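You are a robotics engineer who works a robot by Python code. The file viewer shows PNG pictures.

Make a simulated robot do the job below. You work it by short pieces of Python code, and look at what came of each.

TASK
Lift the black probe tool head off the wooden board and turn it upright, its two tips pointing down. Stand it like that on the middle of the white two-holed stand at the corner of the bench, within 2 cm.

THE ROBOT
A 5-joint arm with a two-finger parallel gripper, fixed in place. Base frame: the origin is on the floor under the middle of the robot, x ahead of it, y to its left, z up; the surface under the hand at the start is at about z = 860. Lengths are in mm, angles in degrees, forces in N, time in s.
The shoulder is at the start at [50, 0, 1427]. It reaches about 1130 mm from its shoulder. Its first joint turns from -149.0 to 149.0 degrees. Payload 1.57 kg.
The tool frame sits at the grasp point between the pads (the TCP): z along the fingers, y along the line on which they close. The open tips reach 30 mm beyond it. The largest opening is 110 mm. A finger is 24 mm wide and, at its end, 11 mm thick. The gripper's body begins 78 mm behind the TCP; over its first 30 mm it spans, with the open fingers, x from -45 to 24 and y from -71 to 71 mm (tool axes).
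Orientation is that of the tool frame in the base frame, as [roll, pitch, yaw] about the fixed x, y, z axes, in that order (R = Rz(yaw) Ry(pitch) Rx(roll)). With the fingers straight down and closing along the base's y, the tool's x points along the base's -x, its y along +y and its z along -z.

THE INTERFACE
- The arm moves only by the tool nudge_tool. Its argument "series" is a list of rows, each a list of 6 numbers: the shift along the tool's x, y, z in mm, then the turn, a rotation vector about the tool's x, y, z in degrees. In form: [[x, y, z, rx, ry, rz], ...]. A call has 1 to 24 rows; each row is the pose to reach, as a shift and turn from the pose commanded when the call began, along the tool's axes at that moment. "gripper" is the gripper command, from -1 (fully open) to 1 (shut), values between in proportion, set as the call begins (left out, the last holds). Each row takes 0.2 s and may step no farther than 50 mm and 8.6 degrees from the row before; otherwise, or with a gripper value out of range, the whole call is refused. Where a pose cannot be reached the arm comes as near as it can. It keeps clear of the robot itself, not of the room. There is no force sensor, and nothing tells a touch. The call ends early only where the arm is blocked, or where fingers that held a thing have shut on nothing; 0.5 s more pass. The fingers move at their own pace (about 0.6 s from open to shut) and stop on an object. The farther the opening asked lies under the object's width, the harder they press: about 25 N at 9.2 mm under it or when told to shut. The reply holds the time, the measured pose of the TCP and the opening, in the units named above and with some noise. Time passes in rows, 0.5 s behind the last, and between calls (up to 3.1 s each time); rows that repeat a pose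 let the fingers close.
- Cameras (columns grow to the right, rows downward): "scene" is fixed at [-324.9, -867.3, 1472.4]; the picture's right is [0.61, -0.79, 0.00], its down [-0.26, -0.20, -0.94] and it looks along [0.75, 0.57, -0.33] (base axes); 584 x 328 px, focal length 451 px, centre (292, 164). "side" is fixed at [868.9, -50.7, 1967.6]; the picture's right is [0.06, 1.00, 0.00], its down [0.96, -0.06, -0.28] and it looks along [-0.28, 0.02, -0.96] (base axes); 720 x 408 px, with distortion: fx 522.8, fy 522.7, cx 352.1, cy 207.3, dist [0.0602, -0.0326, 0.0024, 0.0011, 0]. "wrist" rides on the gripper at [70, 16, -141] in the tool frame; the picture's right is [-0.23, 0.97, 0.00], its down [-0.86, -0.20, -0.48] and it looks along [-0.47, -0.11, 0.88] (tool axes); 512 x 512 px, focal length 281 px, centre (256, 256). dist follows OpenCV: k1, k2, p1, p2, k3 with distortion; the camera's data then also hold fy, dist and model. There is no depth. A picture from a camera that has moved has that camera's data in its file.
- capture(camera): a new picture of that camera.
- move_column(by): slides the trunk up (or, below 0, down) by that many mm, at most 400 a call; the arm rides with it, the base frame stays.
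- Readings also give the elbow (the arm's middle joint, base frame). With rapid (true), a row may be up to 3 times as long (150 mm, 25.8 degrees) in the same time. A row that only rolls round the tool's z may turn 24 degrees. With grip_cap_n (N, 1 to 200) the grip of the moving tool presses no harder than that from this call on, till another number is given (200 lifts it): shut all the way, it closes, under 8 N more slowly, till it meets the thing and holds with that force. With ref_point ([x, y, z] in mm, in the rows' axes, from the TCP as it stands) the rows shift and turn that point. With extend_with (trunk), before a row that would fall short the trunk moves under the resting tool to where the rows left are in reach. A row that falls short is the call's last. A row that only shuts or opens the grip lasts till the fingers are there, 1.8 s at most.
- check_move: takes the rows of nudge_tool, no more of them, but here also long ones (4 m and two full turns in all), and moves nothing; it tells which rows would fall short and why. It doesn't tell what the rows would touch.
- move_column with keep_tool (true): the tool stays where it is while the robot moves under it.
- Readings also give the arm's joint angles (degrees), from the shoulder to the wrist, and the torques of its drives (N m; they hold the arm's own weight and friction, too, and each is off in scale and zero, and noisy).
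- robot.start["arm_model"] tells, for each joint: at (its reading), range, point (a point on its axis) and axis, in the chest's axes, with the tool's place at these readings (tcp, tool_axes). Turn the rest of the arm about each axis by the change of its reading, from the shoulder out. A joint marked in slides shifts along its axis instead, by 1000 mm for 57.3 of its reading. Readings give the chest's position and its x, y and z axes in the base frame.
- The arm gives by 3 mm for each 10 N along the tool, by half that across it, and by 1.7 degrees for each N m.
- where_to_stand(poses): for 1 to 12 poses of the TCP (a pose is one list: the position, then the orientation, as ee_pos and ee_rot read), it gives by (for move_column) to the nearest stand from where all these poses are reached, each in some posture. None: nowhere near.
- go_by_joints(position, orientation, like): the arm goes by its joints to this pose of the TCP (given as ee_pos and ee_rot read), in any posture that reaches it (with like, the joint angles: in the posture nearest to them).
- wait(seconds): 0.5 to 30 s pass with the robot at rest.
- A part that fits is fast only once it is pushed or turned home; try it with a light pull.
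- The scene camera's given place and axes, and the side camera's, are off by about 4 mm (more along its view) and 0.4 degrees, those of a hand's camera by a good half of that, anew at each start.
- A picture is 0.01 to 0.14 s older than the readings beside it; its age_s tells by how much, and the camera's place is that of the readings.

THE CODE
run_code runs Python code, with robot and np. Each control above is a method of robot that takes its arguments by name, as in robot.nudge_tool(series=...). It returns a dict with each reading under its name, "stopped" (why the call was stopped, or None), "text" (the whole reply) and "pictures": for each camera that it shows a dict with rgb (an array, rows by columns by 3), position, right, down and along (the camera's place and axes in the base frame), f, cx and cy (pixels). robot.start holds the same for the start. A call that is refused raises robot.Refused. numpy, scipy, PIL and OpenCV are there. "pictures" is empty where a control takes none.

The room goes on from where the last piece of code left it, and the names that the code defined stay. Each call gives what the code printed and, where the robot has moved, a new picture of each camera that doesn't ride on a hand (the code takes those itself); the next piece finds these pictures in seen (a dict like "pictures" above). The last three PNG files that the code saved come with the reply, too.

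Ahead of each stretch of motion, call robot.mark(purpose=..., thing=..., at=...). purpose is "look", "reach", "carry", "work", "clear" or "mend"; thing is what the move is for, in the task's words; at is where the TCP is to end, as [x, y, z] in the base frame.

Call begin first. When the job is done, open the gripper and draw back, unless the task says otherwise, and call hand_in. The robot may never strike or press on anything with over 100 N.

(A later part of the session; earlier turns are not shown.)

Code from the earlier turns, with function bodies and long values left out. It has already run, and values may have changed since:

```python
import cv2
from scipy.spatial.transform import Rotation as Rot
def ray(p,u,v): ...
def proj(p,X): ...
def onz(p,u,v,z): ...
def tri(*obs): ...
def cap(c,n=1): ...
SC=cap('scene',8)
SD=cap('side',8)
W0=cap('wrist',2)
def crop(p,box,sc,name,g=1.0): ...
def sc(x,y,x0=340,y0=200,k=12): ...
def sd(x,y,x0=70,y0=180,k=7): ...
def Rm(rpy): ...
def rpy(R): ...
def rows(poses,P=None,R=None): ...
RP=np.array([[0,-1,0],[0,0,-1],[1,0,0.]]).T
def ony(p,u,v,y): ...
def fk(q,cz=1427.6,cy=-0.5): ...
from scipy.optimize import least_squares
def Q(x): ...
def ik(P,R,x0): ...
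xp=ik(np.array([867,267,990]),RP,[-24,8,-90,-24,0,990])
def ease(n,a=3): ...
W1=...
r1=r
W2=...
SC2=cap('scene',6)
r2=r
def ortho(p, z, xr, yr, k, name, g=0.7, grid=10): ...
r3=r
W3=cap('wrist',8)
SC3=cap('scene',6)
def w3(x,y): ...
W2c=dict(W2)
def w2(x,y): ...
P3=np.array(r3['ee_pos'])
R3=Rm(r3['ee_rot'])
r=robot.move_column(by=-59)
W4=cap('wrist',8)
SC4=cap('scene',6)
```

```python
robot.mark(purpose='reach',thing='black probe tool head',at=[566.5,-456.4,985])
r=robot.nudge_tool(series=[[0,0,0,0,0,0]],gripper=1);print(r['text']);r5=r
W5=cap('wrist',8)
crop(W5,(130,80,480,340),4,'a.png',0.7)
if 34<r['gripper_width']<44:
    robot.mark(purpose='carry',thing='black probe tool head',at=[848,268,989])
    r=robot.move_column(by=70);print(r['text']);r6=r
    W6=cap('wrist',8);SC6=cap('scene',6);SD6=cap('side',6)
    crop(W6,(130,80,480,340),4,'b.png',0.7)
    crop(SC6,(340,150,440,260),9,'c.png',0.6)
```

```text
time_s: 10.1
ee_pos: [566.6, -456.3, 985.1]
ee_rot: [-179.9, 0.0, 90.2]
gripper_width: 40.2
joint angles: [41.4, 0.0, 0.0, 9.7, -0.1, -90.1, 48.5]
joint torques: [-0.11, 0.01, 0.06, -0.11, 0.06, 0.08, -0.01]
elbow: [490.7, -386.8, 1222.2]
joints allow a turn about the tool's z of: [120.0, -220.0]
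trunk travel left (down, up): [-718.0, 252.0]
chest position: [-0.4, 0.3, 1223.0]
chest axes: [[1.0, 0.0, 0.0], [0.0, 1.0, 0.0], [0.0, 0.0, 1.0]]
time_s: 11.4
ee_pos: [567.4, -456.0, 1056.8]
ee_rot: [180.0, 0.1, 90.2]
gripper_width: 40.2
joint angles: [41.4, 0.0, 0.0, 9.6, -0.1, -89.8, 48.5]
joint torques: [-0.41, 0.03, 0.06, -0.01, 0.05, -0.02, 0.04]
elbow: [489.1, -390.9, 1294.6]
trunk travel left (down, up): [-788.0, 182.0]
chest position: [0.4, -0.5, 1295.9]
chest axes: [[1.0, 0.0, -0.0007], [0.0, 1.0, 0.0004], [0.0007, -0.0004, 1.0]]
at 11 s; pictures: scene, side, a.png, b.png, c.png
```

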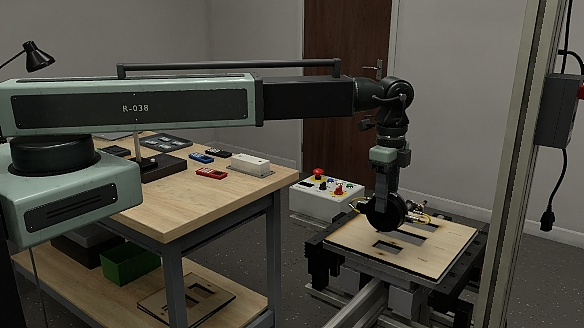

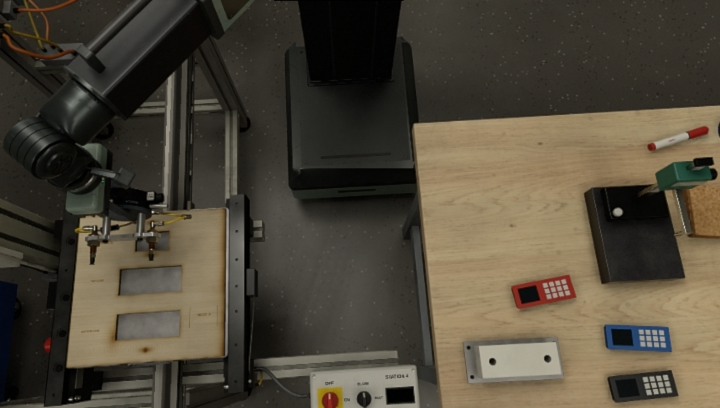

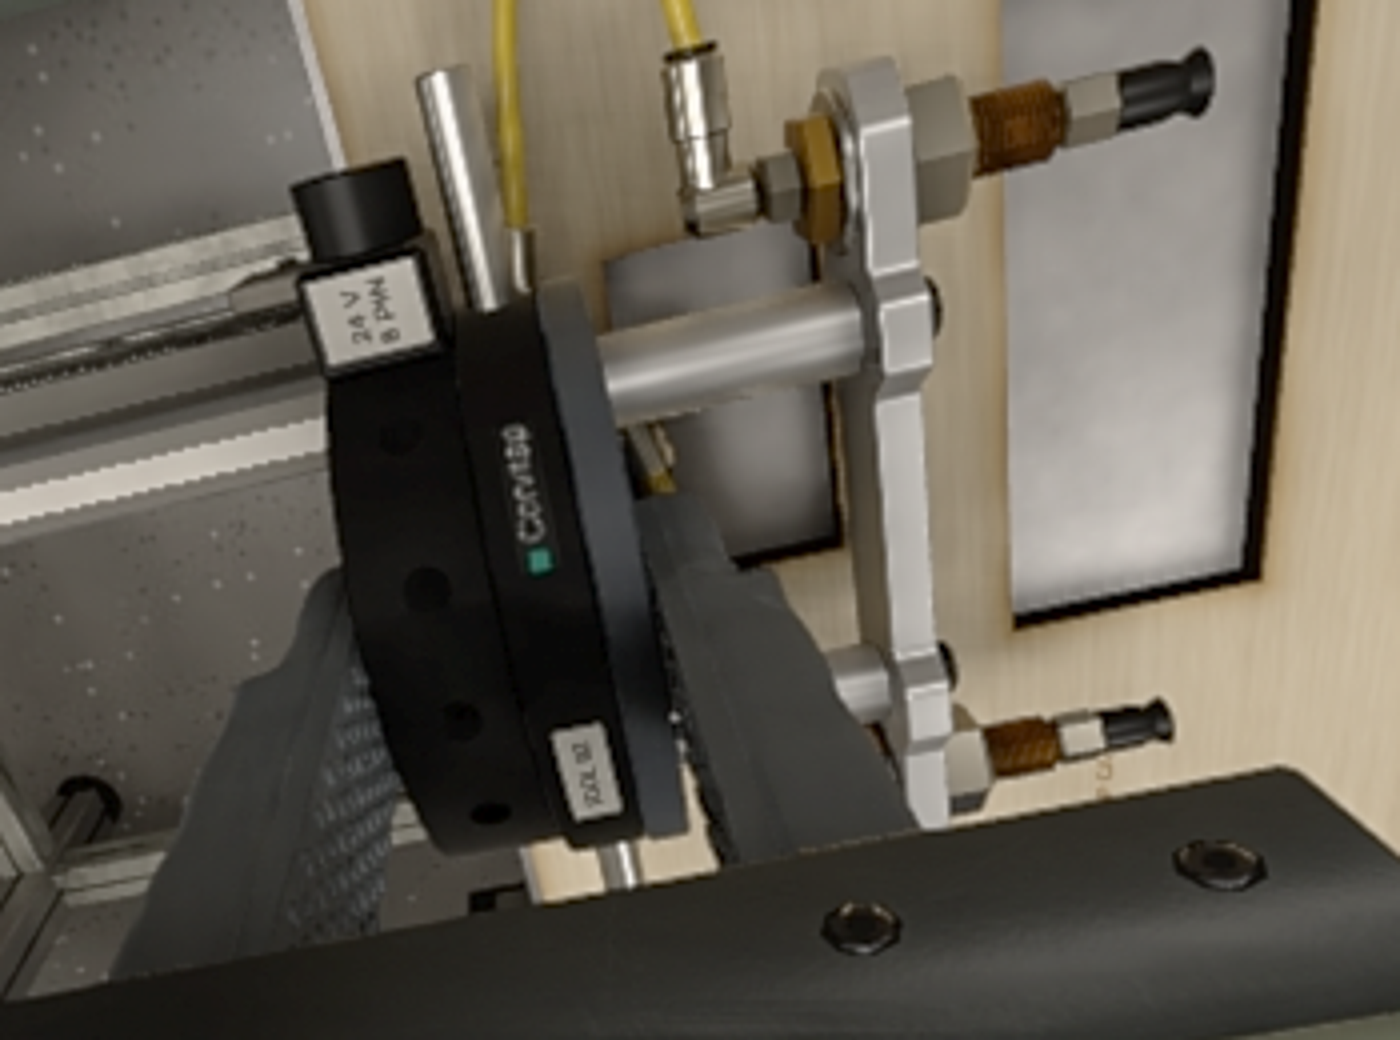

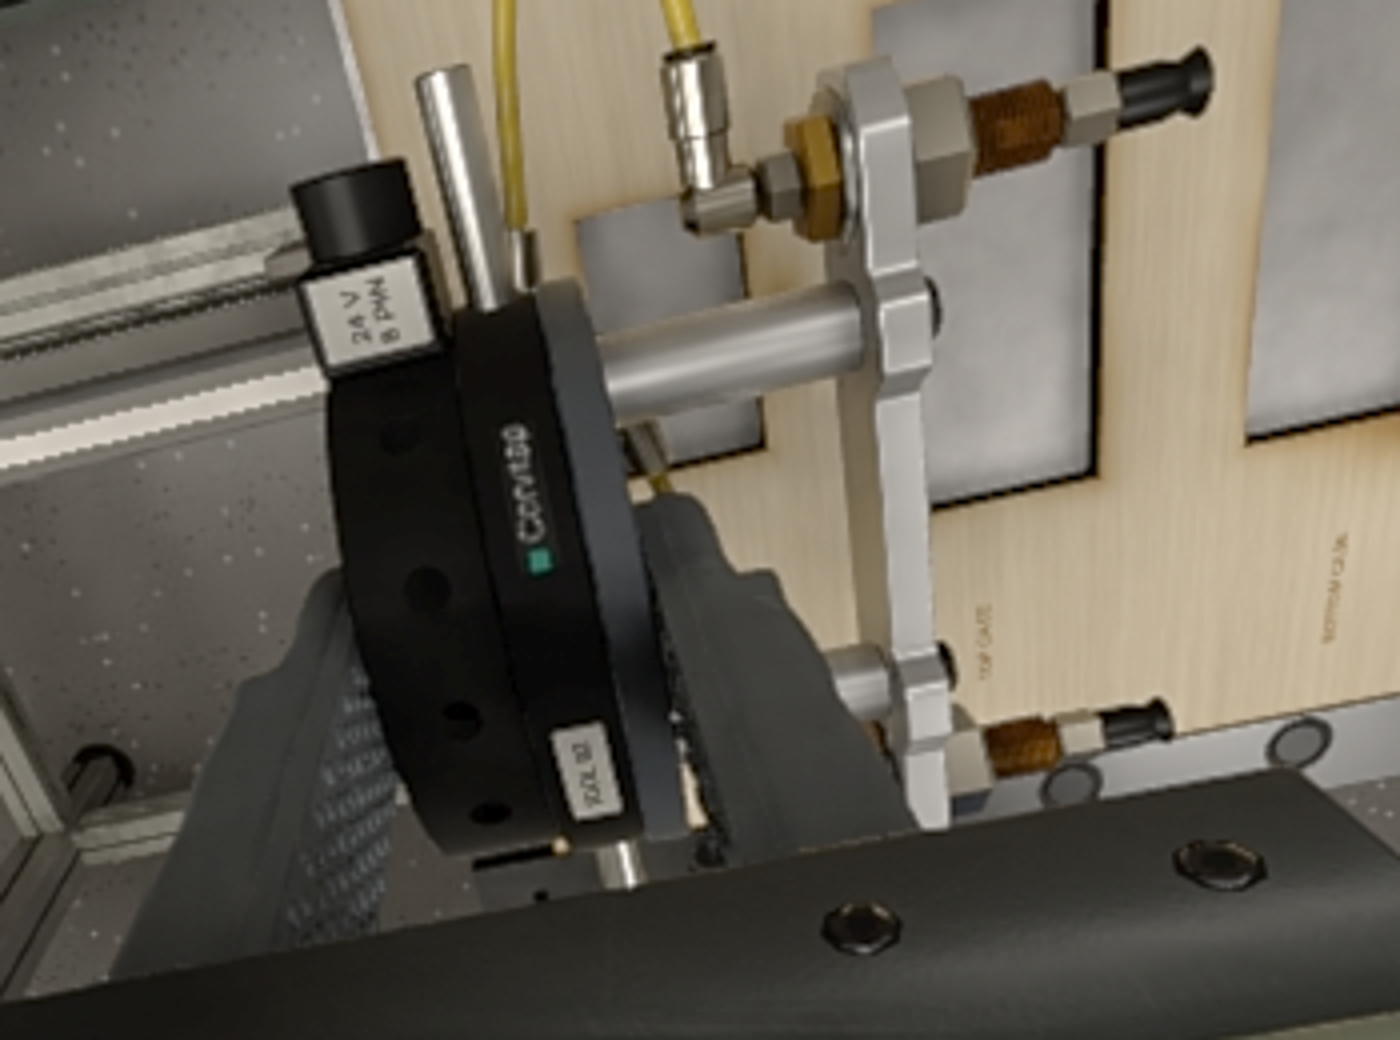

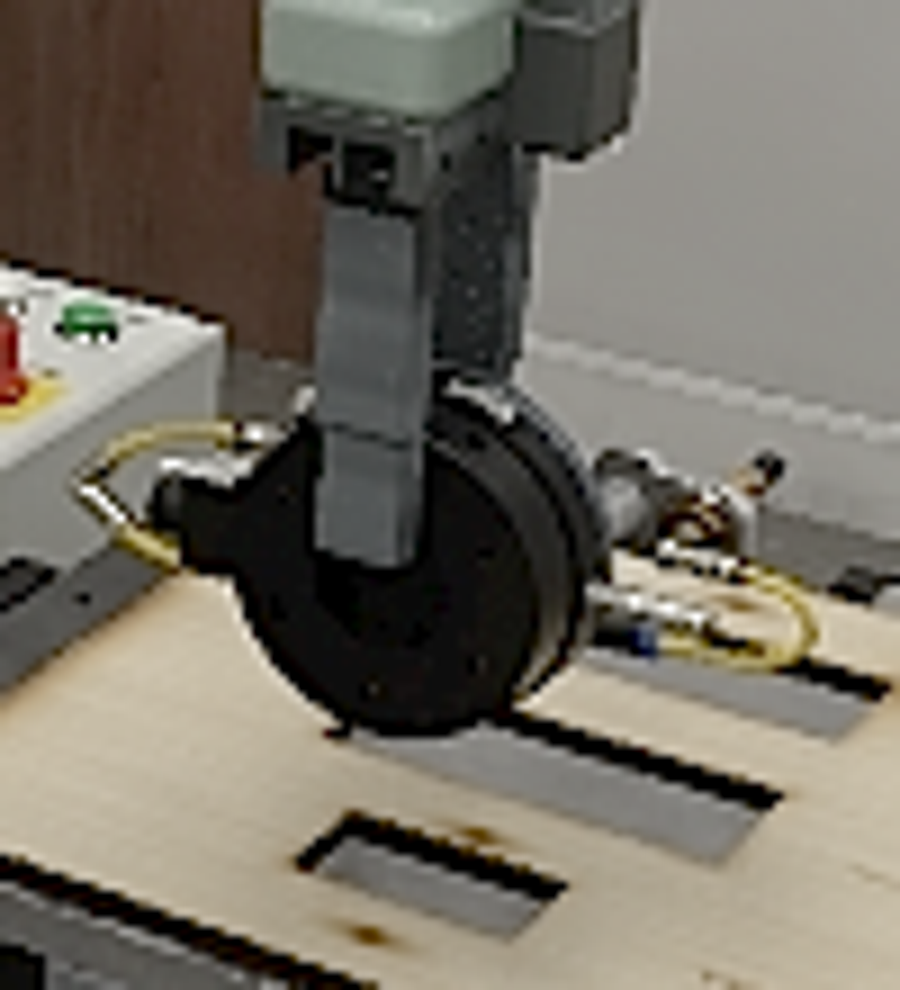

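```python
views={'SC':(SC,'scene'),'SD':(SD,'side'),'W0':(W0,'wrist'),'W1':(W1,'wrist'),'W2':(W2,'wrist'),'W3':(W3,'wrist'),'W4':(W4,'wrist'),'W6':(W6,'wrist')}
def c_(v,x,y,x0,y0,k,sg=0.4): return (v,x0+x/k,y0+y/k,sg)
a2=lambda x,y:c_('W2',x,y,220,50,7); a3=lambda x,y:c_('W3',x,y,150,90,4); a4=lambda x,y:c_('W4',x,y,130,80,4,0.6); a6=lambda x,y:c_('W6',x,y,130,80,4,0.6)
f2=lambda v,x,y:c_(v,x,y,0,0,2,0.6)
scS=lambda x,y:c_('SC',x,y,215,135,12); sdS=lambda x,y:c_('SD',x,y,440,310,7,0.3)
scH=lambda x,y:c_('SC',x,y,340,200,12,0.6); sdH=lambda x,y:c_('SD',x,y,88,192,10,0.5); scB=lambda x,y:c_('SC',x,y,320,190,7,0.6)
obs={
'hole1':[scS(541,317),sdS(368,361),f2('W1',868,293.5)],
'hole2':[scS(303,252),sdS(753,341),f2('W1',1010,154.5)],
's1':[scS(537,358),sdS(272,252),f2('W1',815,291)],
's2':[scS(657,303),sdS(302,477),f2('W1',866,344)],
's3':[scS(318,221),sdS(850,448)],
's4':[scS(195,262),sdS(810,226)],
'sc1':[scS(565,485),sdS(200,263),f2('W1',779,299)],
'sc2':[scS(683,437),sdS(225,469),f2('W1',824,344)],
'bench':[('SC',163.8,233,0.6),('SD',414,124,0.6),f2('W0',61,131)],
'bench2':[scS(1003,428),f2('W1',824,460)],
'b1':[scB(28,345),c_('SD',1090,198,70,180,7,0.6),f2('W2',442,65)],
'b2':[scB(815,628),c_('SD',72,257,70,180,7,0.6),f2('W2',537,494),a3(497,838)],
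'b4':[scB(1097,270),('SD',66.5,367.3,0.6),f2('W2',910,418)],
'tipR':[scH(527,198),sdH(772,740),a2(846,358),a3(974,38),a4(1207,80)],
'tipL':[scH(992,338),sdH(222,775),a2(891,958),a3(972,556),a4(1166,720)],
'dot':[sdH(545,193),a2(305,738),a3(470,397),a4(537,562)],
'label':[scH(610,272),sdH(372,198),a2(345,928),a3(505,565),a4(583,773)],
'h1':[sdH(548,117),a2(213,768),a3(385,421),a4(423,589)],
'h2':[sdH(438,117),a2(239,880),a3(409,522),a4(457,720)],
'h3':[sdH(352,128),a2(263,978),a3(431,602),a4(486,813)],
'cut':[c_('SD',352,627,70,180,7,0.6),a2(791,914),a3(863,494),a4(1014,631)],
'cutb':[c_('SD',337,809,70,180,7,0.6),f2('W2',735,346),a3(1064,452),a4(1260,581),a6(1098,477)],
}
known={}
PG=np.array([566.6,-456.3,985.0]);RGm=Rm([-179.9,0,90.2])
# finger corners, fixed in the tool
toolobs=[('W3',P3,R3,(11.5,28.9,29.5),a3(606,452)),('W3',P3,R3,(11.5,-28.9,29.5),a3(243,532))]
fixobs=[('SC',np.array([562,-456,1189.3])+R3@np.array(t),c_('SC',x,y,355,50,9,0.7)) for t,x,y in[((12,28.9,30),318,905),((-12,28.9,30),400,920)]]+\
       [('SC',np.array([562.5,-456,1043.3])+R3@np.array(t),c_('SC',x,y,355,140,8,0.7)) for t,x,y in[((12,28.9,30),246,545),((-12,28.9,30),316,562)]]
def adj(p,d,e=None):
    q=dict(p);C=np.c_[p['right'],p['down'],p['along']]
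    pos=p['position']+C@d[:3];C=C@Rot.from_rotvec(d[3:],degrees=True).as_matrix()
    if e is not None: pos=pos+e[:3];C=Rot.from_rotvec(e[3:],degrees=True).as_matrix()@C
    q['position']=pos;q['right'],q['down'],q['along']=C.T;return q
def bundle(extra=None):
    names=list(obs);wv=[v for v in views if views[v][1]=='wrist']
    X0=np.array([tri(*[(views[o[0]][0],o[1],o[2]) for o in obs[n]])[0] for n in names])
    def unpack(z):
        D={c:z[6*i:6*i+6] for i,c in enumerate(['scene','side','wrist'])}
        E={v:z[18+6*i:24+6*i] for i,v in enumerate(wv)}
        X=dict(zip(names,z[18+6*len(wv):].reshape(-1,3)))
        C={v:adj(p,D[c],E.get(v)) for v,(p,c) in views.items()}
        return D,E,X,C
    def f(z):
        D,E,X,C=unpack(z);o=[]
        for n in names:
            for v,u,w,sg in obs[n]: o+=list((proj(C[v],X[n])[0]-[u,w])/sg)
        for v,P,R,t,(_,u,w,sg) in toolobs: o+=list((proj(adj(views[v][0],D['wrist']),views[v][0]['position']+R@(np.array(t)-[70,16,-141]))[0]-[u,w])/1.2)
        for v,P,(_,u,w,sg) in fixobs: o+=list((proj(C[v],P)[0]-[u,w])/sg)
        for c in('scene','side'):o+=list(D[c]/[3,3,5,.3,.3,.3])
        o+=list(D['wrist']/[2,2,2.5,.2,.2,.2])
        for v in wv:o+=list(E[v]/[.7,.7,.7,.1,.1,.1])
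        o.append((X['hole1'][2]-X['hole2'][2])/0.1)
        for k in('s1','s2','s3','s4'):o.append((X[k][2]-X['hole2'][2])/0.5)
        if extra:o+=extra(X)
        return np.array(o)
    r=least_squares(f,np.r_[np.zeros(18+6*len(wv)),X0.ravel()],loss='soft_l1')
    print('cost',r.cost,len(r.fun),'max',np.abs(r.fun).max())
    return unpack(r.x)
D,E,X,C=bundle()
for k,v in D.items():print(k,v.round(2))
for k,v in X.items():print(k,v.round(1))
for k in('tipR','tipL'):print(k,RGm.T@(X[k]-PG))
xa=np.array([41.4,9.65,0,-90,48.5,1294]);xb=ik(np.array([848,268,1294]),RP,xp);print(xb)
for t in np.linspace(0,1,11):
    x=xa+(xb-xa)*t;p,R=fk(Q(x),x[5]);print(p.round(),[(p+R@np.array(k)).round() for k in[(52,108,39),(-52,108,39),(0,0,85)]])
```

```text
cost 15.578364319228722 225 max 1.5905629167837994
scene [-2.61  0.02  1.02 -0.3   0.01 -0.22]
side [ 0.11  0.02  2.3  -0.21 -0.09 -0.25]
wrist [-1.66 -0.98  0.33  0.11 -0.07 -0.03]
hole1 [888.8 217.9 909. ]
hole2 [888.7 322.9 909. ]
s1 [858.9 195.6 908.9]
s2 [917.6 195.9 909.1]
s3 [917.3 344.1 908.9]
s4 [859.4 343.7 909. ]
sc1 [860.5 184.  868.4]
sc2 [916.3 184.1 868. ]
bench [361.1 121.4 858.3]
bench2 [1005.5  122.   859.7]
b1 [ 549.8 -300.7  898.2]
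b2 [ 549.  -599.6  900. ]
b4 [ 848.5 -597.5  902.2]
tipR [ 673.8 -404.9  948. ]
tipL [ 674.  -509.9  946.7]
dot [ 571.8 -438.2  987.5]
label [ 571.7 -469.6  990.3]
h1 [ 555.8 -439.9  984.1]
h2 [ 556.2 -457.8  989.3]
h3 [ 556.1 -476.   985.9]
cut [ 665.6 -511.1  899. ]
cutb [ 717.7 -511.8  897.8]
tipR [ 50.98499914 107.4145724   36.78796955]
tipL [-53.96942554 107.29531383  38.06729226]
[-2.56248780e+01  5.79159079e+00 -8.99797333e+01 -2.56212660e+01
 -2.26799236e-02  1.29380084e+03]
[ 566. -456. 1056.] [array([ 674., -404., 1017.]), array([ 675., -508., 1017.]), array([ 566., -456.,  971.])]
[ 611. -434. 1061.] [array([ 706., -369., 1009.]), array([ 728., -469., 1028.]), array([ 612., -451.,  977.])]
[ 659. -406. 1073.] [array([ 738., -333., 1007.]), array([ 781., -420., 1044.]), array([ 664., -437.,  995.])]
[ 709. -367. 1094.] [array([ 769., -292., 1012.]), array([ 831., -358., 1064.]), array([ 722., -411., 1023.])]
[ 758. -315. 1121.] [array([ 801., -246., 1024.]), array([ 875., -283., 1086.]), array([ 783., -368., 1059.])]
[ 805. -249. 1152.] [array([ 831., -192., 1042.]), array([ 911., -197., 1108.]), array([ 842., -305., 1101.])]
[ 843. -167. 1185.] [array([ 858., -129., 1066.]), array([ 935., -101., 1130.]), array([ 895., -222., 1146.])]
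[ 870.  -72. 1218.] [array([ 880.,  -57., 1093.]), array([ 946.,    2., 1149.]), array([ 935., -119., 1190.])]
[ 882.   35. 1248.] [array([ 894.,   26., 1123.]), array([ 942.,  109., 1165.]), array([ 958.,    0., 1232.])]
[ 875.  150. 1274.] [array([ 898.,  117., 1155.]), array([ 922.,  216., 1177.]), array([ 958.,  132., 1267.])]
[ 848.  268. 1294.] [array([ 887.,  216., 1186.]), array([ 887.,  320., 1186.]), array([ 933.,  268., 1294.])]
at 11 s; pictures: none, as the robot has not moved
```

```python
robot.mark(purpose='carry',thing='black probe tool head',at=[851.3,268.4,984])
RP2=Rm([-90,0,-89.25]);xb=ik(np.array([851.3,268.4,1294]),RP2,xb)
try:
    r=robot.go_by_joints(position=[851.3,268.4,1294.2],orientation=[-90,0,-89.25],like=[float(v) for v in Q(xb)]);print(r['text']);r7=r
    W7=cap('wrist',8);SC7=cap('scene',6);SD7=cap('side',6)
    crop(W7,(130,80,480,340),4,'a.png',0.7)
except robot.Refused as e: print(e)
```

```text
it found no way there; nothing moved
at 11 s; pictures: scene, side
```

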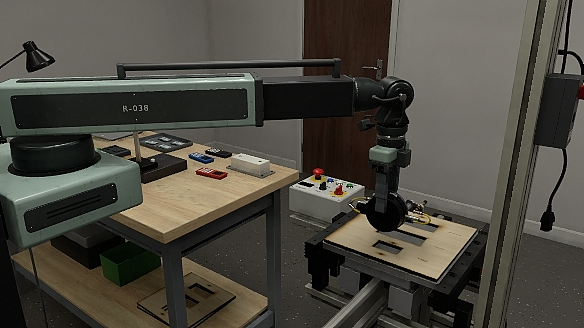

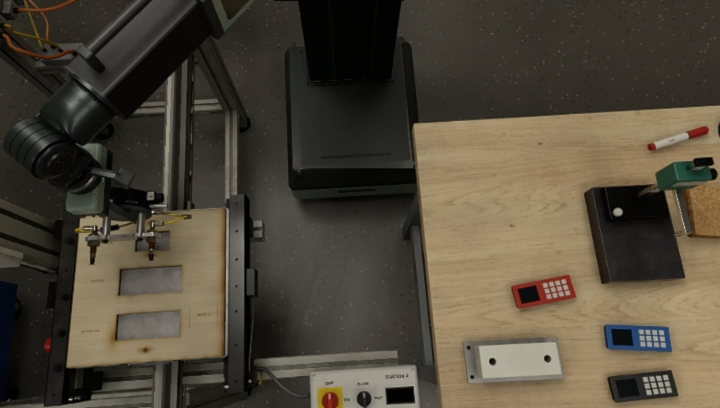

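```python
xa=ik(np.array([566.4,-456.3,1055.3]),Rm([-179.9,0,90.2]),xa);print(xa,xb)
cmdP,cmdR=fk(Q(xa),xa[5])
xb[5]=xa[5]
def jpath(xa,xb,n,dz=0,a=2):
    o=[]
    for t in ease(n,a):
        x=xa+(xb-xa)*t;p,r_=fk(Q(x),x[5]);o.append((p+[0,0,dz*t],r_))
    return o
def steps(path):
    pp=[(cmdP,cmdR)]+path
    return max(np.linalg.norm(a[0]-b[0]) for a,b in zip(pp,pp[1:])),max(np.degrees(Rot.from_matrix(a[1].T@b[1]).magnitude()) for a,b in zip(pp,pp[1:]))
print(steps(jpath(xa,xb,24)))
for dz in(-4,-2,-1,0,1,2,4):
    print(dz,robot.check_move(series=rows(jpath(xa,xb,24,dz)))['text'])
for z in(1290,1292,1293,1294,1295,1296,1297,1298,1300):print(z,robot.where_to_stand(poses=[[851.3,268.4,z,-90,0,-89.25]])['text'])
```

```text
[ 4.14076555e+01  9.68513563e+00 -6.28073422e-02 -9.00792269e+01
  4.83880293e+01  1.29309481e+03] [-2.52676263e+01  5.89652141e+00 -8.99787653e+01 -2.45140143e+01
 -2.36263431e-02  1.29380066e+03]
(np.float64(54.484321613822864), np.float64(8.447403529063099))
-4 would fall short: row 24 (row 24: the arm can't take that pose from this posture; short by 22.0 mm and 340.0 degrees; no clear posture reaches the last pose from here; it does with the tool turned by [0.0, 0.0, 15.0] degrees about the base axes; with extend_with the robot looks for a place from which the rows are in reach)
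-2 would fall short: row 24 (row 24: the arm can't take that pose from this posture; short by 22.0 mm and 343.0 degrees; another posture of the arm reaches the last pose; with extend_with the robot looks for a place from which the rows are in reach)
-1 would fall short: row 24 (row 24: the arm can't take that pose from this posture; short by 22.0 mm and 346.0 degrees; another posture of the arm reaches the last pose; with extend_with the robot looks for a place from which the rows are in reach)
0 would fall short: row 24 (row 24: the arm can't take that pose from this posture; short by 22.0 mm and 346.0 degrees; another posture of the arm reaches the last pose; with extend_with the robot looks for a place from which the rows are in reach)
1 would fall short: row 24 (row 24: the arm can't take that pose from this posture; short by 23.0 mm and 349.0 degrees; another posture of the arm reaches the last pose; with extend_with the robot looks for a place from which the rows are in reach)
2 would fall short: row 16, 17, 24 (row 16: the arm can't take that pose from this posture; short by 24.0 mm and 4.0 degrees; another posture of the arm reaches the last pose; with extend_with the robot looks for a place from which the rows are in reach)
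4 would fall short: row 14, 15, 16, 17, 18, 19, 20, 21, 22, 23, 24 (row 14: the arm can't take that pose from this posture; short by 35.0 mm and 6.0 degrees; no clear posture reaches the last pose from here; with extend_with the robot looks for a place from which the rows are in reach)
1290 by: None
1292 by: 0.0
1293 by: 0.0
1294 by: 0.0
1295 by: 0.0
1296 by: None
1297 by: None
1298 by: None
1300 by: None
at 11 s; pictures: scene, side
```

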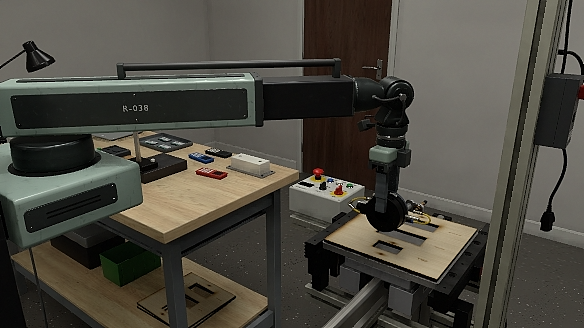

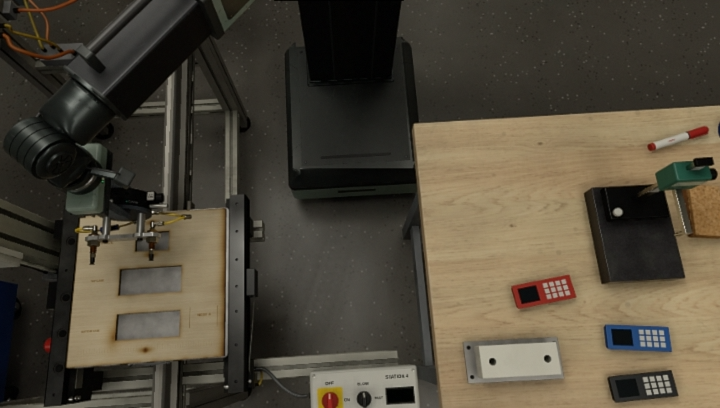

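```python
def rows(poses,P=None,R=None):
    P=cmdP if P is None else P; R=cmdR if R is None else R
    o=[];prev=np.zeros(3)
    for p,r_ in poses:
        v=Rot.from_matrix(R.T@r_).as_rotvec(degrees=True);n=np.linalg.norm(v)
        if n>90:
            w=v*(n-360)/n
            if np.linalg.norm(w-prev)<np.linalg.norm(v-prev):v=w
        prev=v;o.append(list(map(float,np.r_[R.T@(np.array(p)-P),v])))
    return o
ok=lambda rr: robot.check_move(series=rr)['text'].startswith('every')
zs=np.arange(-5,5.1,0.5)
for sh in[(0,0),(0,5),(0,200),(-200,0),(300,200)]:
    print(sh,''.join('#' if ok([[sh[0]*t,sh[1]*t,float(dz)*t,0,0,0] for t in np.linspace(0,1,11)[1:]]) else '.' for dz in zs))
w=np.minimum(1,np.minimum((np.arange(24)+1)/2.2,(24-np.arange(24))/2.5));w[18:22]*=[.97,.94,.91,.88];T=np.cumsum(w)/w.sum()
def jp(dz,d0=0):
    o=[]
    for t in T:
        x=xa+(xb-xa)*t;p,r_=fk(Q(x),x[5]);o.append((p+[0,0,dz*t+d0],r_))
    return o
print(steps(jp(0)))
for d0 in(-1,-.5,0,.5,1):print(d0,''.join('#' if ok(rows(jp(dz,d0))) else '.' for dz in zs))
rr=np.array(rows(jp(0)));print(np.linalg.norm(np.diff(rr[:,3:],axis=0),axis=1).round(1))
```

```text
(0, 0) ....############.....
(0, 5) ....############.....
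(0, 200) .....##########......
(-200, 0) .....##########......
(300, 200) .....#########.......
(np.float64(50.89426594376885), np.float64(8.459120693956002))
-1 ..#############......
-0.5 ##############.......
0 #############........
0.5 ############.........
1 ##########...........
[6.7 7.5 7.6 7.7 7.8 7.9 8.  8.1 8.1 8.2 8.3 8.3 8.3 8.4 8.4 8.4 8.5 8.3
 8.  7.8 7.6 6.9 3.5]
at 11 s; pictures: scene, side
```

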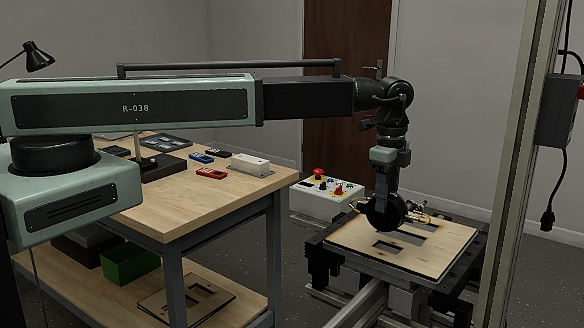

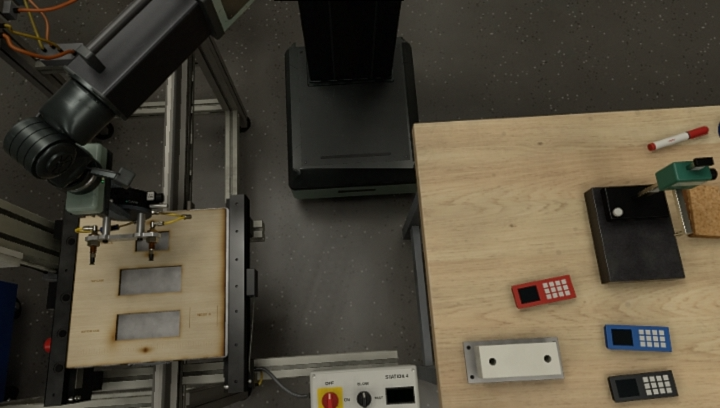

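```python
xa=ik(np.array([566.3,-456.0,1055.6]),Rm([180,0,90.1]),xa);cmdP,cmdR=fk(Q(xa),xa[5]);xb[5]=xa[5]
w=np.minimum(1,np.minimum((np.arange(24)+1)/2.2,(24-np.arange(24))/2.4));w[2:8]*=[1.05,1.05,1.04,1.03,1.02,1.01];w[15:23]*=[.98,.96,.93,.90,.88,.85,.83,.92];T=np.cumsum(w)/w.sum()
print(steps(jp(0)))
zs=np.arange(-7,5.1,0.5);good=[dz for dz in zs if ok(rows(jp(dz)))];print(good)
dz=float(np.median(good));path=jp(dz);st=steps(path)
if st[0]<49.8 and st[1]<8.59:
    robot.mark(purpose='carry',thing='black probe tool head',at=[851.3,268.4,984])
    try:
        r=robot.nudge_tool(series=rows(path));print(r['text']);r7=r
        W7=cap('wrist',8);SC7=cap('scene',6);SD7=cap('side',6)
        crop(W7,(130,80,480,340),4,'a.png',0.7)
    except robot.Refused as e: print(e)
```

```text
(np.float64(48.32614027822504), np.float64(8.467726017843676))
[np.float64(-5.0), np.float64(-4.5), np.float64(-4.0), np.float64(-3.5), np.float64(-3.0), np.float64(-2.5), np.float64(-2.0), np.float64(-1.5), np.float64(-1.0), np.float64(-0.5), np.float64(0.0), np.float64(0.5), np.float64(1.0)]
time_s: 17.2
ee_pos: [853.8, 268.1, 1291.6]
ee_rot: [-90.3, 0.1, -89.6]
gripper_width: 40.2
joint angles: [-25.1, 0.0, 0.0, 5.9, -89.4, -24.7, -0.4]
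joint torques: [0.37, 0.03, 0.07, 0.51, -1.54, 0.1, 0.0]
elbow: [522.4, 221.6, 1291.7]
joints allow a turn about the tool's z of: [170.0, -170.0]
trunk travel left (down, up): [-788.0, 182.0]
chest position: [2.0, -0.2, 1292.0]
chest axes: [[1.0, 0.0, -0.0007], [0.0, 1.0, -0.0003], [0.0007, 0.0003, 1.0]]
at 17 s; pictures: scene, side, a.png
```

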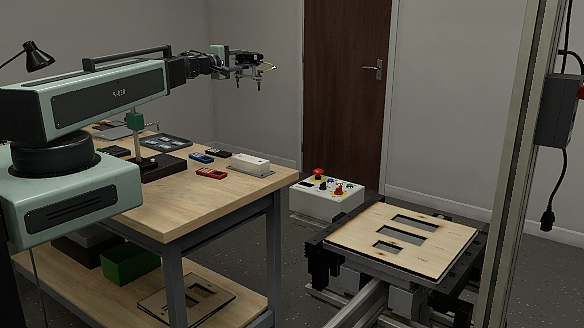

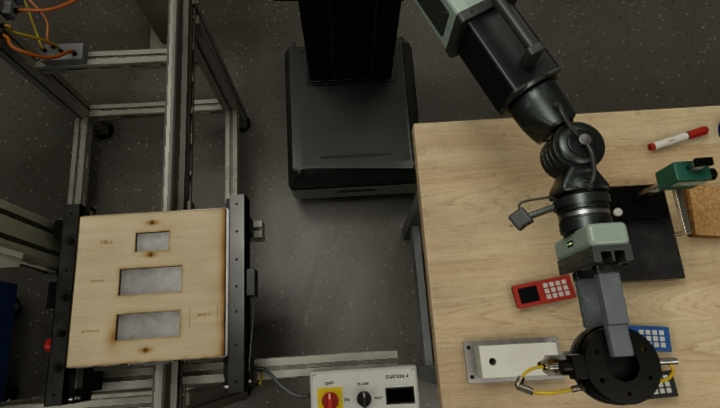

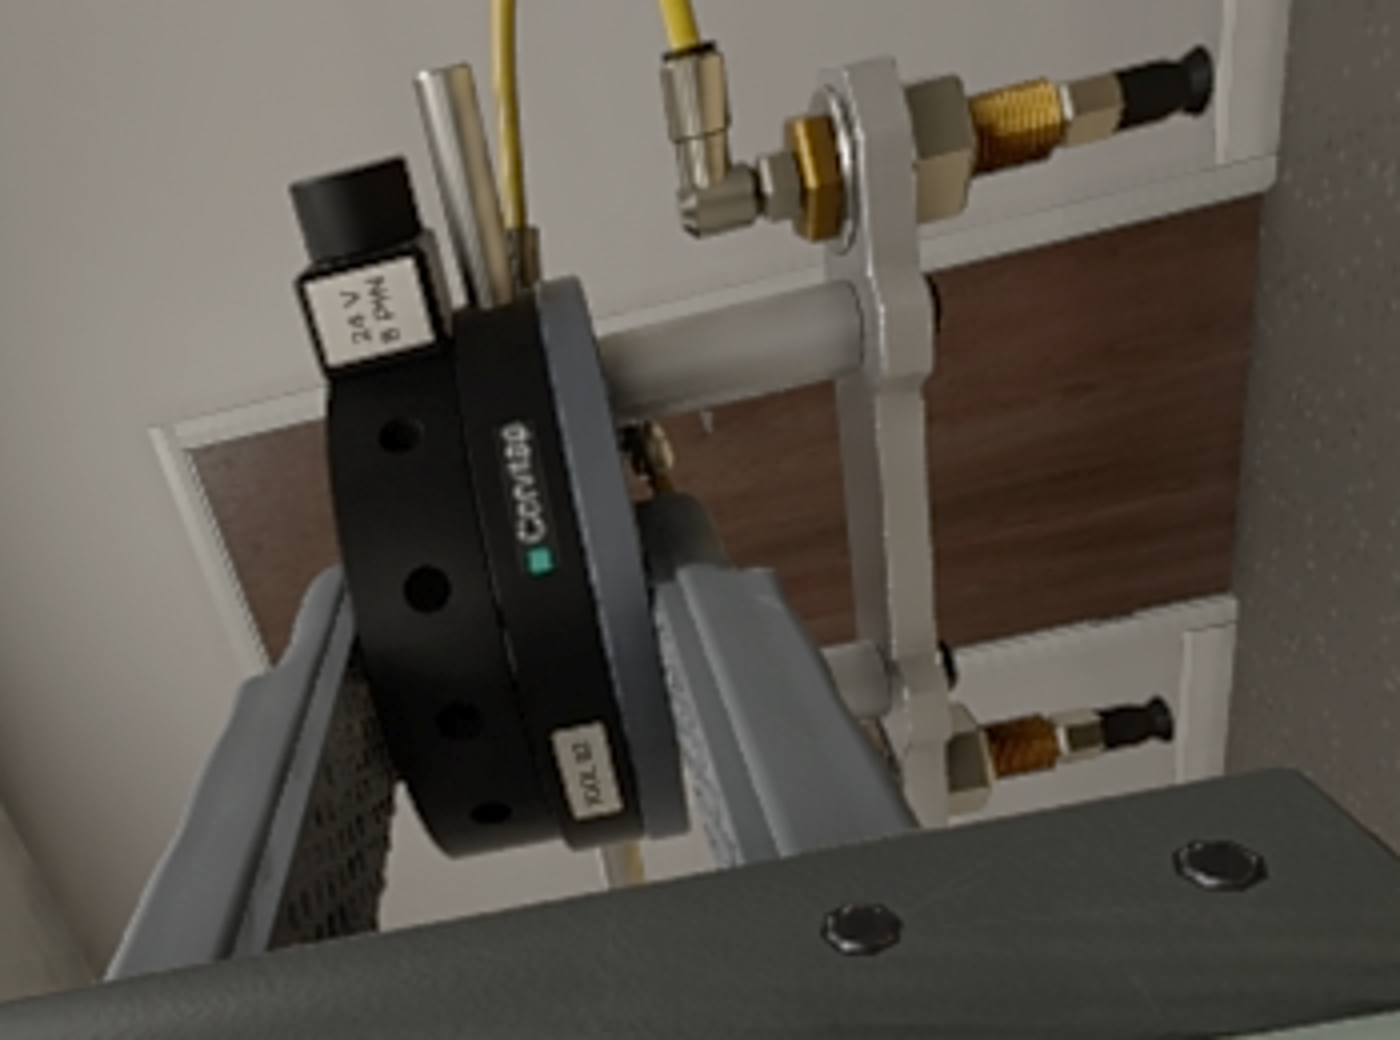

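```python
robot.mark(purpose='carry',thing='black probe tool head',at=[851.3,268.4,984])
r=robot.move_column(by=-262);print(r['text']);r8=r
W8=cap('wrist',8);SC8=cap('scene',8);SD8=cap('side',8)
print({k:v for k,v in W8.items() if k!='rgb'})
crop(W8,(340,60,512,300),6,'a.png',0.9)
crop(SC8,(205,105,305,190),12,'b.png',0.8)
crop(SD8,(450,300,610,408),7,'c.png',0.8)
```

```text
time_s: 20.6
ee_pos: [851.4, 265.4, 1029.9]
ee_rot: [-90.5, 0.0, -89.7]
gripper_width: 40.2
joint angles: [-25.1, 0.0, 0.0, 5.8, -89.2, -24.6, -0.7]
joint torques: [0.48, 0.02, 0.06, 0.19, -1.46, 0.13, -0.06]
elbow: [525.1, 221.0, 1033.6]
trunk travel left (down, up): [-526.0, 444.0]
chest position: [0.7, 0.1, 1031.6]
chest axes: [[1.0, 0.0, -0.0008], [0.0, 1.0, -0.0002], [0.0008, 0.0002, 1.0]]
{'position': array([ 712.2,  193.6, 1013.2]), 'right': array([-0.0085,  0.2293, -0.9733]), 'down': array([-0.4835,  0.8511,  0.2048]), 'along': array([0.8754, 0.4723, 0.1036]), 'f': 281.3, 'cx': 256.0, 'cy': 256.0, 'age_s': 0.043}
at 21 s; pictures: scene, side, a.png, b.png, c.png
```

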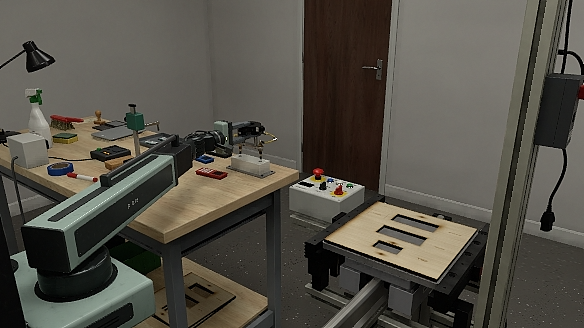

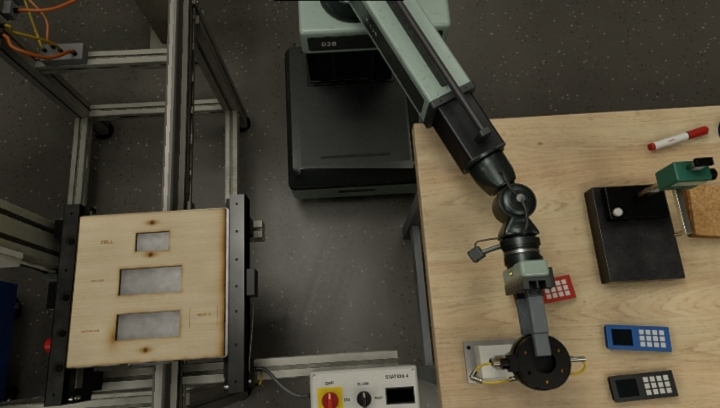

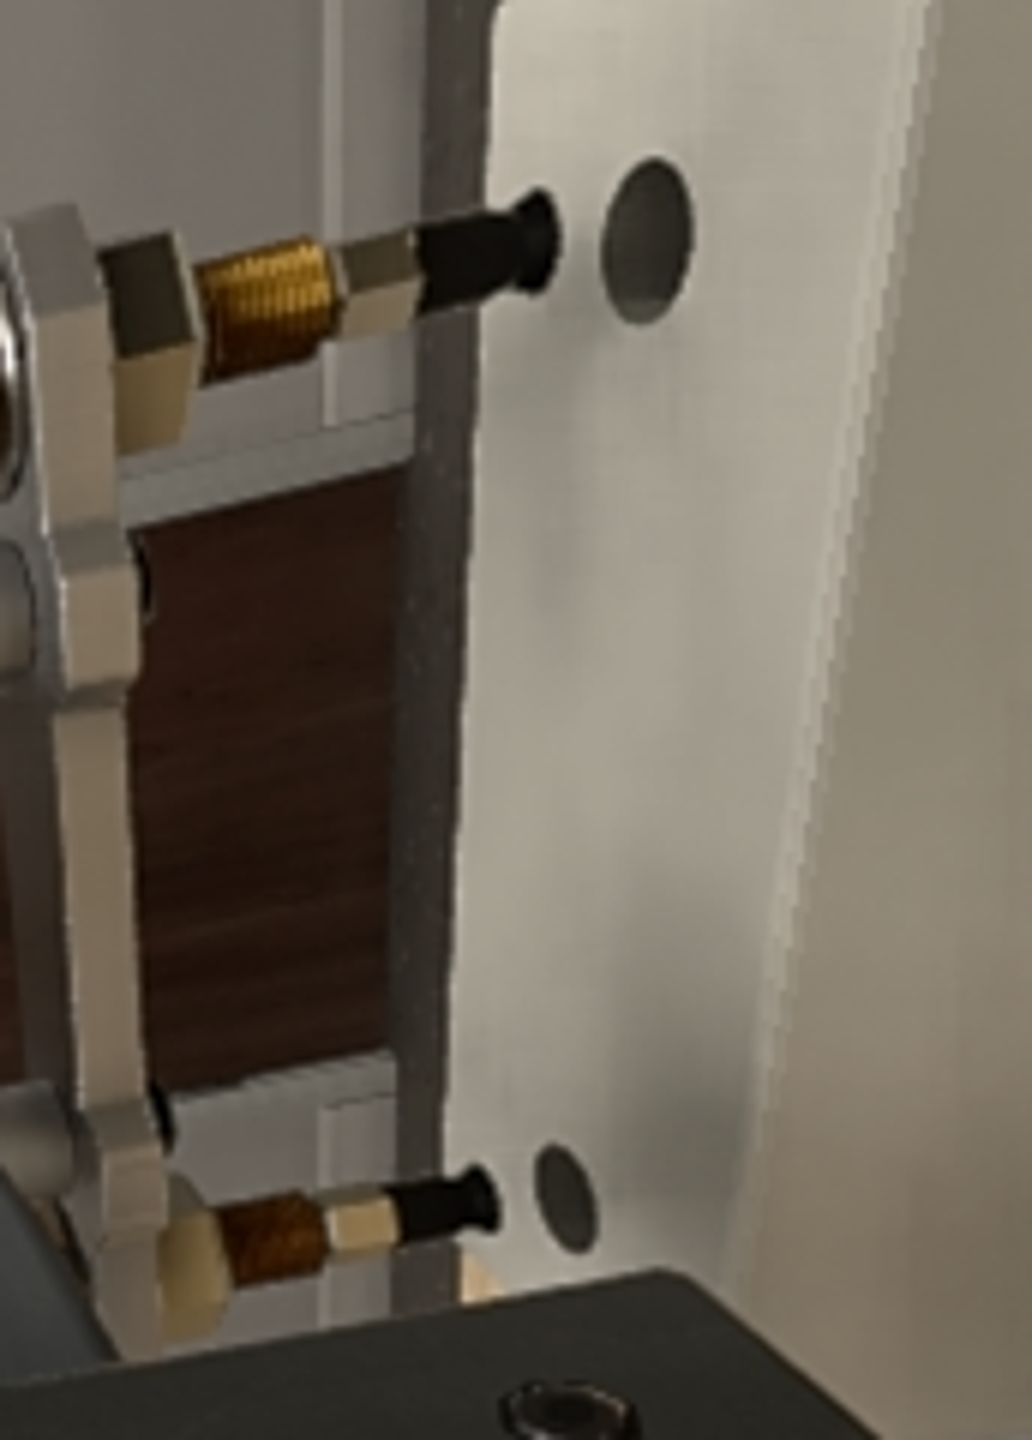

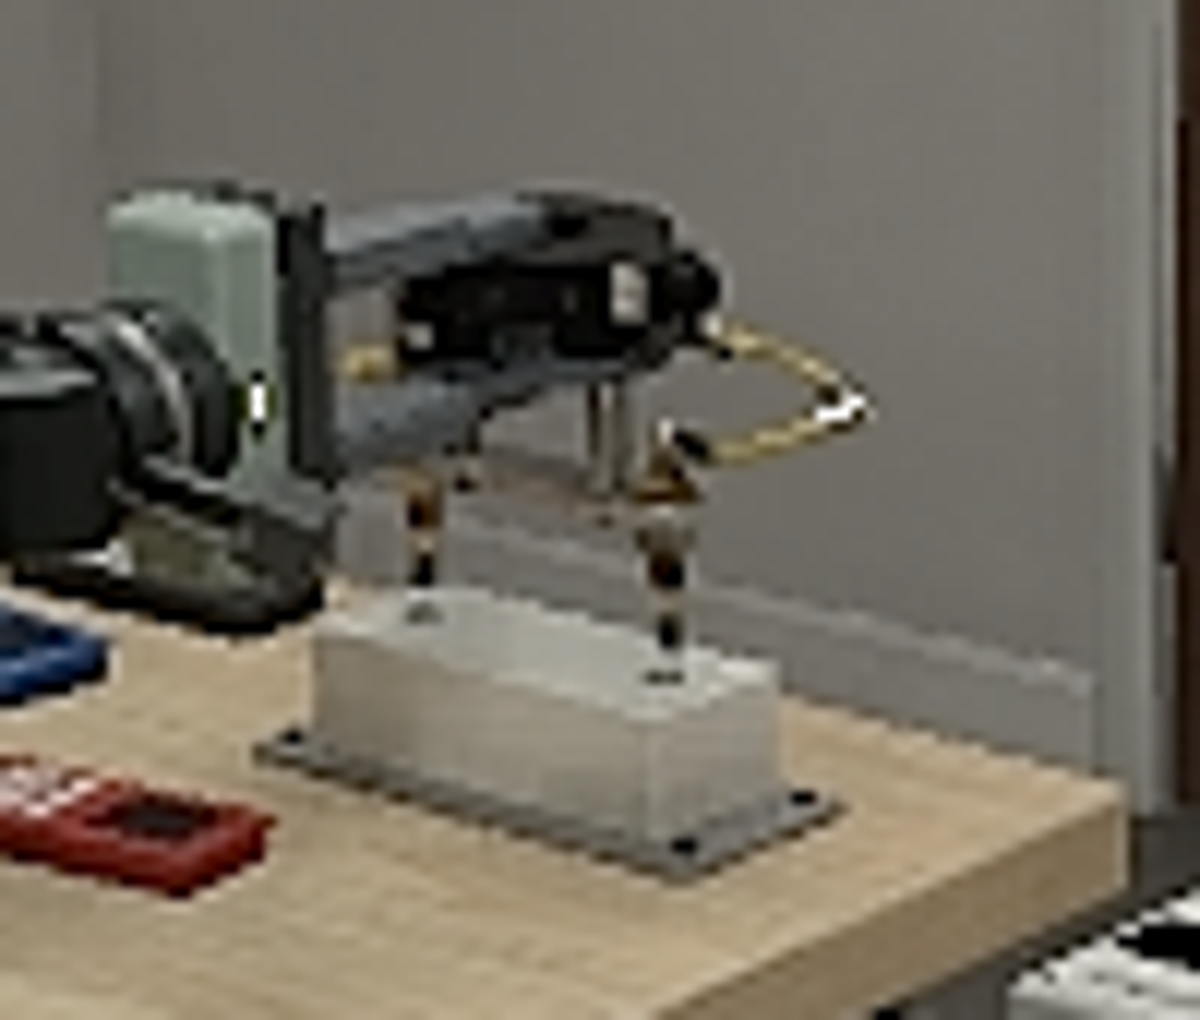

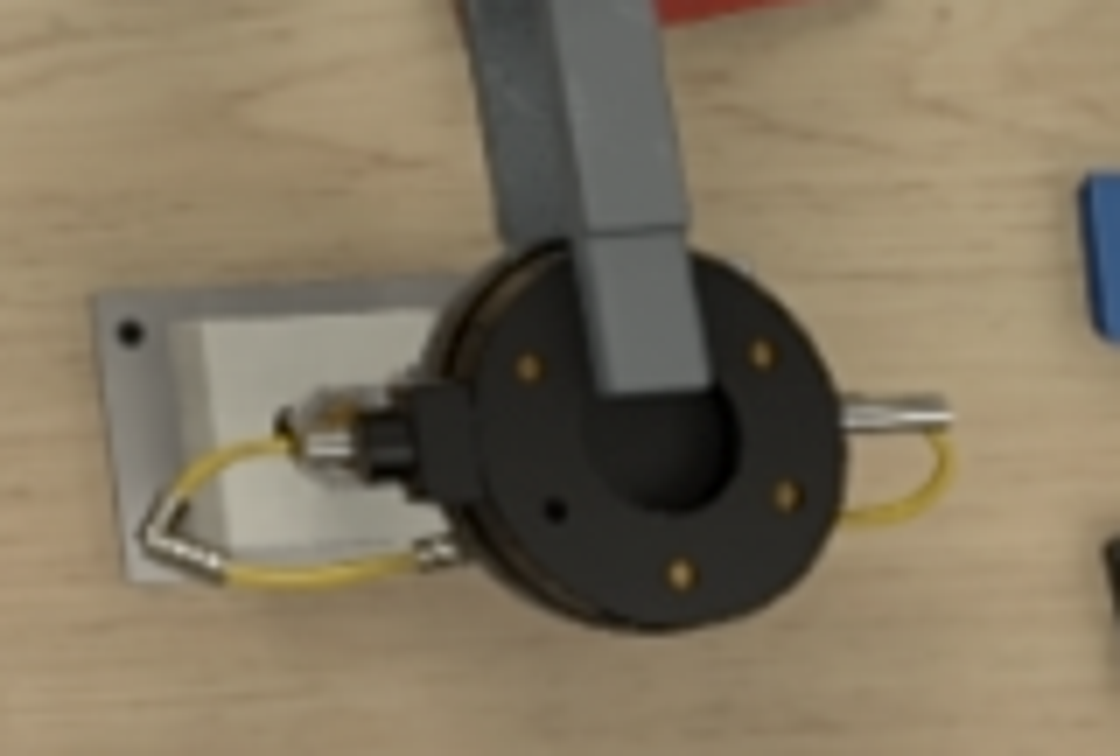

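```python
def blob(p,u,v,rad,thr=None):
    g=p['rgb'].astype(float).mean(2);u0,v0=int(u-rad),int(v-rad);a=g[v0:v0+2*rad+1,u0:u0+2*rad+1]
    a=cv2.resize(a,None,fx=8,fy=8,interpolation=cv2.INTER_CUBIC);c=(int((v-v0)*8),int((u-u0)*8))
    thr=thr or (a[c]+np.percentile(a,75))/2
    n,l=cv2.connectedComponents((a<thr).astype(np.uint8));cs,_=cv2.findContours((l==l[c]).astype(np.uint8),0,1)
    return (cs[0][:,0]+.5)/8+[u0,v0]
W8a=adj(W8,D['wrist'])
hc=[]
for x,y in((647,241),(566,1198)):
    ct=blob(W8,340+x/6,60+y/6,17);P=np.array([onz(W8a,u,v,909) for u,v in ct])
    (cx,cy),ax,an=cv2.fitEllipse(P[:,:2].astype('f'));print(cx,cy,ax);hc.append(proj(W8a,np.array([cx,cy,909]))[0])
print((np.array(hc)-[340,60])*6)
views['W8']=(W8,'wrist')
obs['hole1'].append(('W8',*hc[0],0.25));obs['hole2'].append(('W8',*hc[1],0.25))
a8=lambda x,y:c_('W8',x,y,340,60,6,0.3)
obs['tR8']=[a8(540,241),c_('SC',669,648,205,105,12,0.5)]
obs['tL8']=[a8(482,1199),c_('SC',425,586,205,105,12,0.5)]
obs['top8']=[c_('SD',662,436,450,300,7,0.3),c_('SC',545,228,205,105,12,3)]
R8=Rm(r8['ee_rot']);P8=W8['position']-R8@np.array([70.3,16,-141])
print('P8',P8,[P8+R8@np.array(t) for t in[(51,107.4,36.8),(-54,107.3,38.1)]])
def extra(X):
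    d=X['tR8']-X['tL8'];m=(X['tR8']+X['tL8'])/2-X['top8']
    return [(np.linalg.norm(d)-105)/.2,(np.linalg.norm(X['hole1']-X['hole2'])-105)/.2,(np.linalg.norm(X['tipR']-X['tipL'])-105)/.2,(d@R8[:,1])/.3,*((R8.T@m-[0,127.4,0])/[.5,1,.5])]
D,E,X,C=bundle(extra)
for k in('hole1','hole2','tR8','tL8','top8'):print(k,X[k].round(2))
print(X['hole1']-X['tR8'],X['hole2']-X['tL8'],E['W8'])
# tips by in-hand range
for k,h,(x,y) in(('tipR','hole1',(540,241)),('tipL','hole2',(482,1199))):
    rg=np.linalg.norm(X[k]-C['W4']['position']);o,d=ray(C['W8'],340+x/6,60+y/6);print(k,(o+d*rg).round(2),(X[h]-o-d*rg).round(2))
```

```text
892.000732421875 217.12533569335938 (13.631298065185547, 14.20037841796875)
892.3486938476562 322.5531921386719 (13.585114479064941, 13.798006057739258)
[[ 645.10803755  244.36776803]
 [ 565.3608588  1198.59613895]]
P8 [ 852.96423283  264.6380102  1027.96894926] [array([889.09214426, 213.82647813, 920.25190222]), array([889.84317338, 318.83184988, 920.34055392])]
cost 18.698335776769007 254 max 1.74001466585486
hole1 [889.88 217.36 909.61]
hole2 [890.13 322.24 909.6 ]
tR8 [890.17 214.97 919.03]
tL8 [890.71 320.07 919.19]
top8 [ 891.99  267.72 1046.83]
[-0.28689978  2.38997491 -9.41326066] [-0.57672854  2.17353825 -9.58531092] [-0.24684304  0.18400245 -0.04677263 -0.00914628  0.01376329  0.03008941]
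tipR [888.6  214.7  919.85] [  1.28   2.65 -10.23]
tipL [889.31 319.16 920.  ] [  0.83   3.09 -10.4 ]
at 21 s; pictures: none, as the robot has not moved
```

```python
robot.mark(purpose='carry',thing='black probe tool head',at=[852.5,267.5,987])
r=robot.nudge_tool(series=[[-2.5,0,0.3,0,0,0]]);print(r['text']);r9=r
W9=cap('wrist',8);SC9=cap('scene',8)
def holes(W,guess):
    Wc=dict(C['W8']);Wc['rgb']=W['rgb'];o=[]
    for x,y in guess:
        ct=blob(W,340+x/6,60+y/6,17);P=np.array([onz(Wc,u,v,909.6) for u,v in ct])
        o.append(cv2.fitEllipse(P[:,:2].astype('f'))[0])
    return np.array(o)
h=holes(W9,((647,225),(566,1190)));print(h-[X['tR8'][:2],X['tL8'][:2]],np.linalg.norm(h[0]-h[1]))
crop(W9,(340,60,512,300),6,'a.png',0.9)
crop(SC9,(205,105,305,190),12,'b.png',0.8)
```

```text
time_s: 21.1
ee_pos: [853.3, 269.2, 1028.2]
ee_rot: [-90.5, 0.0, -89.7]
gripper_width: 40.2
joint angles: [-25.3, 0.0, 0.0, 5.9, -89.1, -24.8, -0.8]
joint torques: [0.07, 0.01, 0.07, -0.41, -1.6, 0.0, 0.02]
elbow: [523.7, 223.6, 1032.3]
joints allow a turn about the tool's z of: [170.0, -170.0]
trunk travel left (down, up): [-526.0, 444.0]
chest position: [0.6, 0.2, 1031.7]
chest axes: [[1.0, 0.0, -0.0008], [0.0, 1.0, -0.0003], [0.0008, 0.0003, 1.0]]
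[[-0.68077193 -0.17430437]
 [-0.97272977 -0.65015348]] 104.62711214719293
at 21 s; pictures: scene, side, a.png, b.png
```

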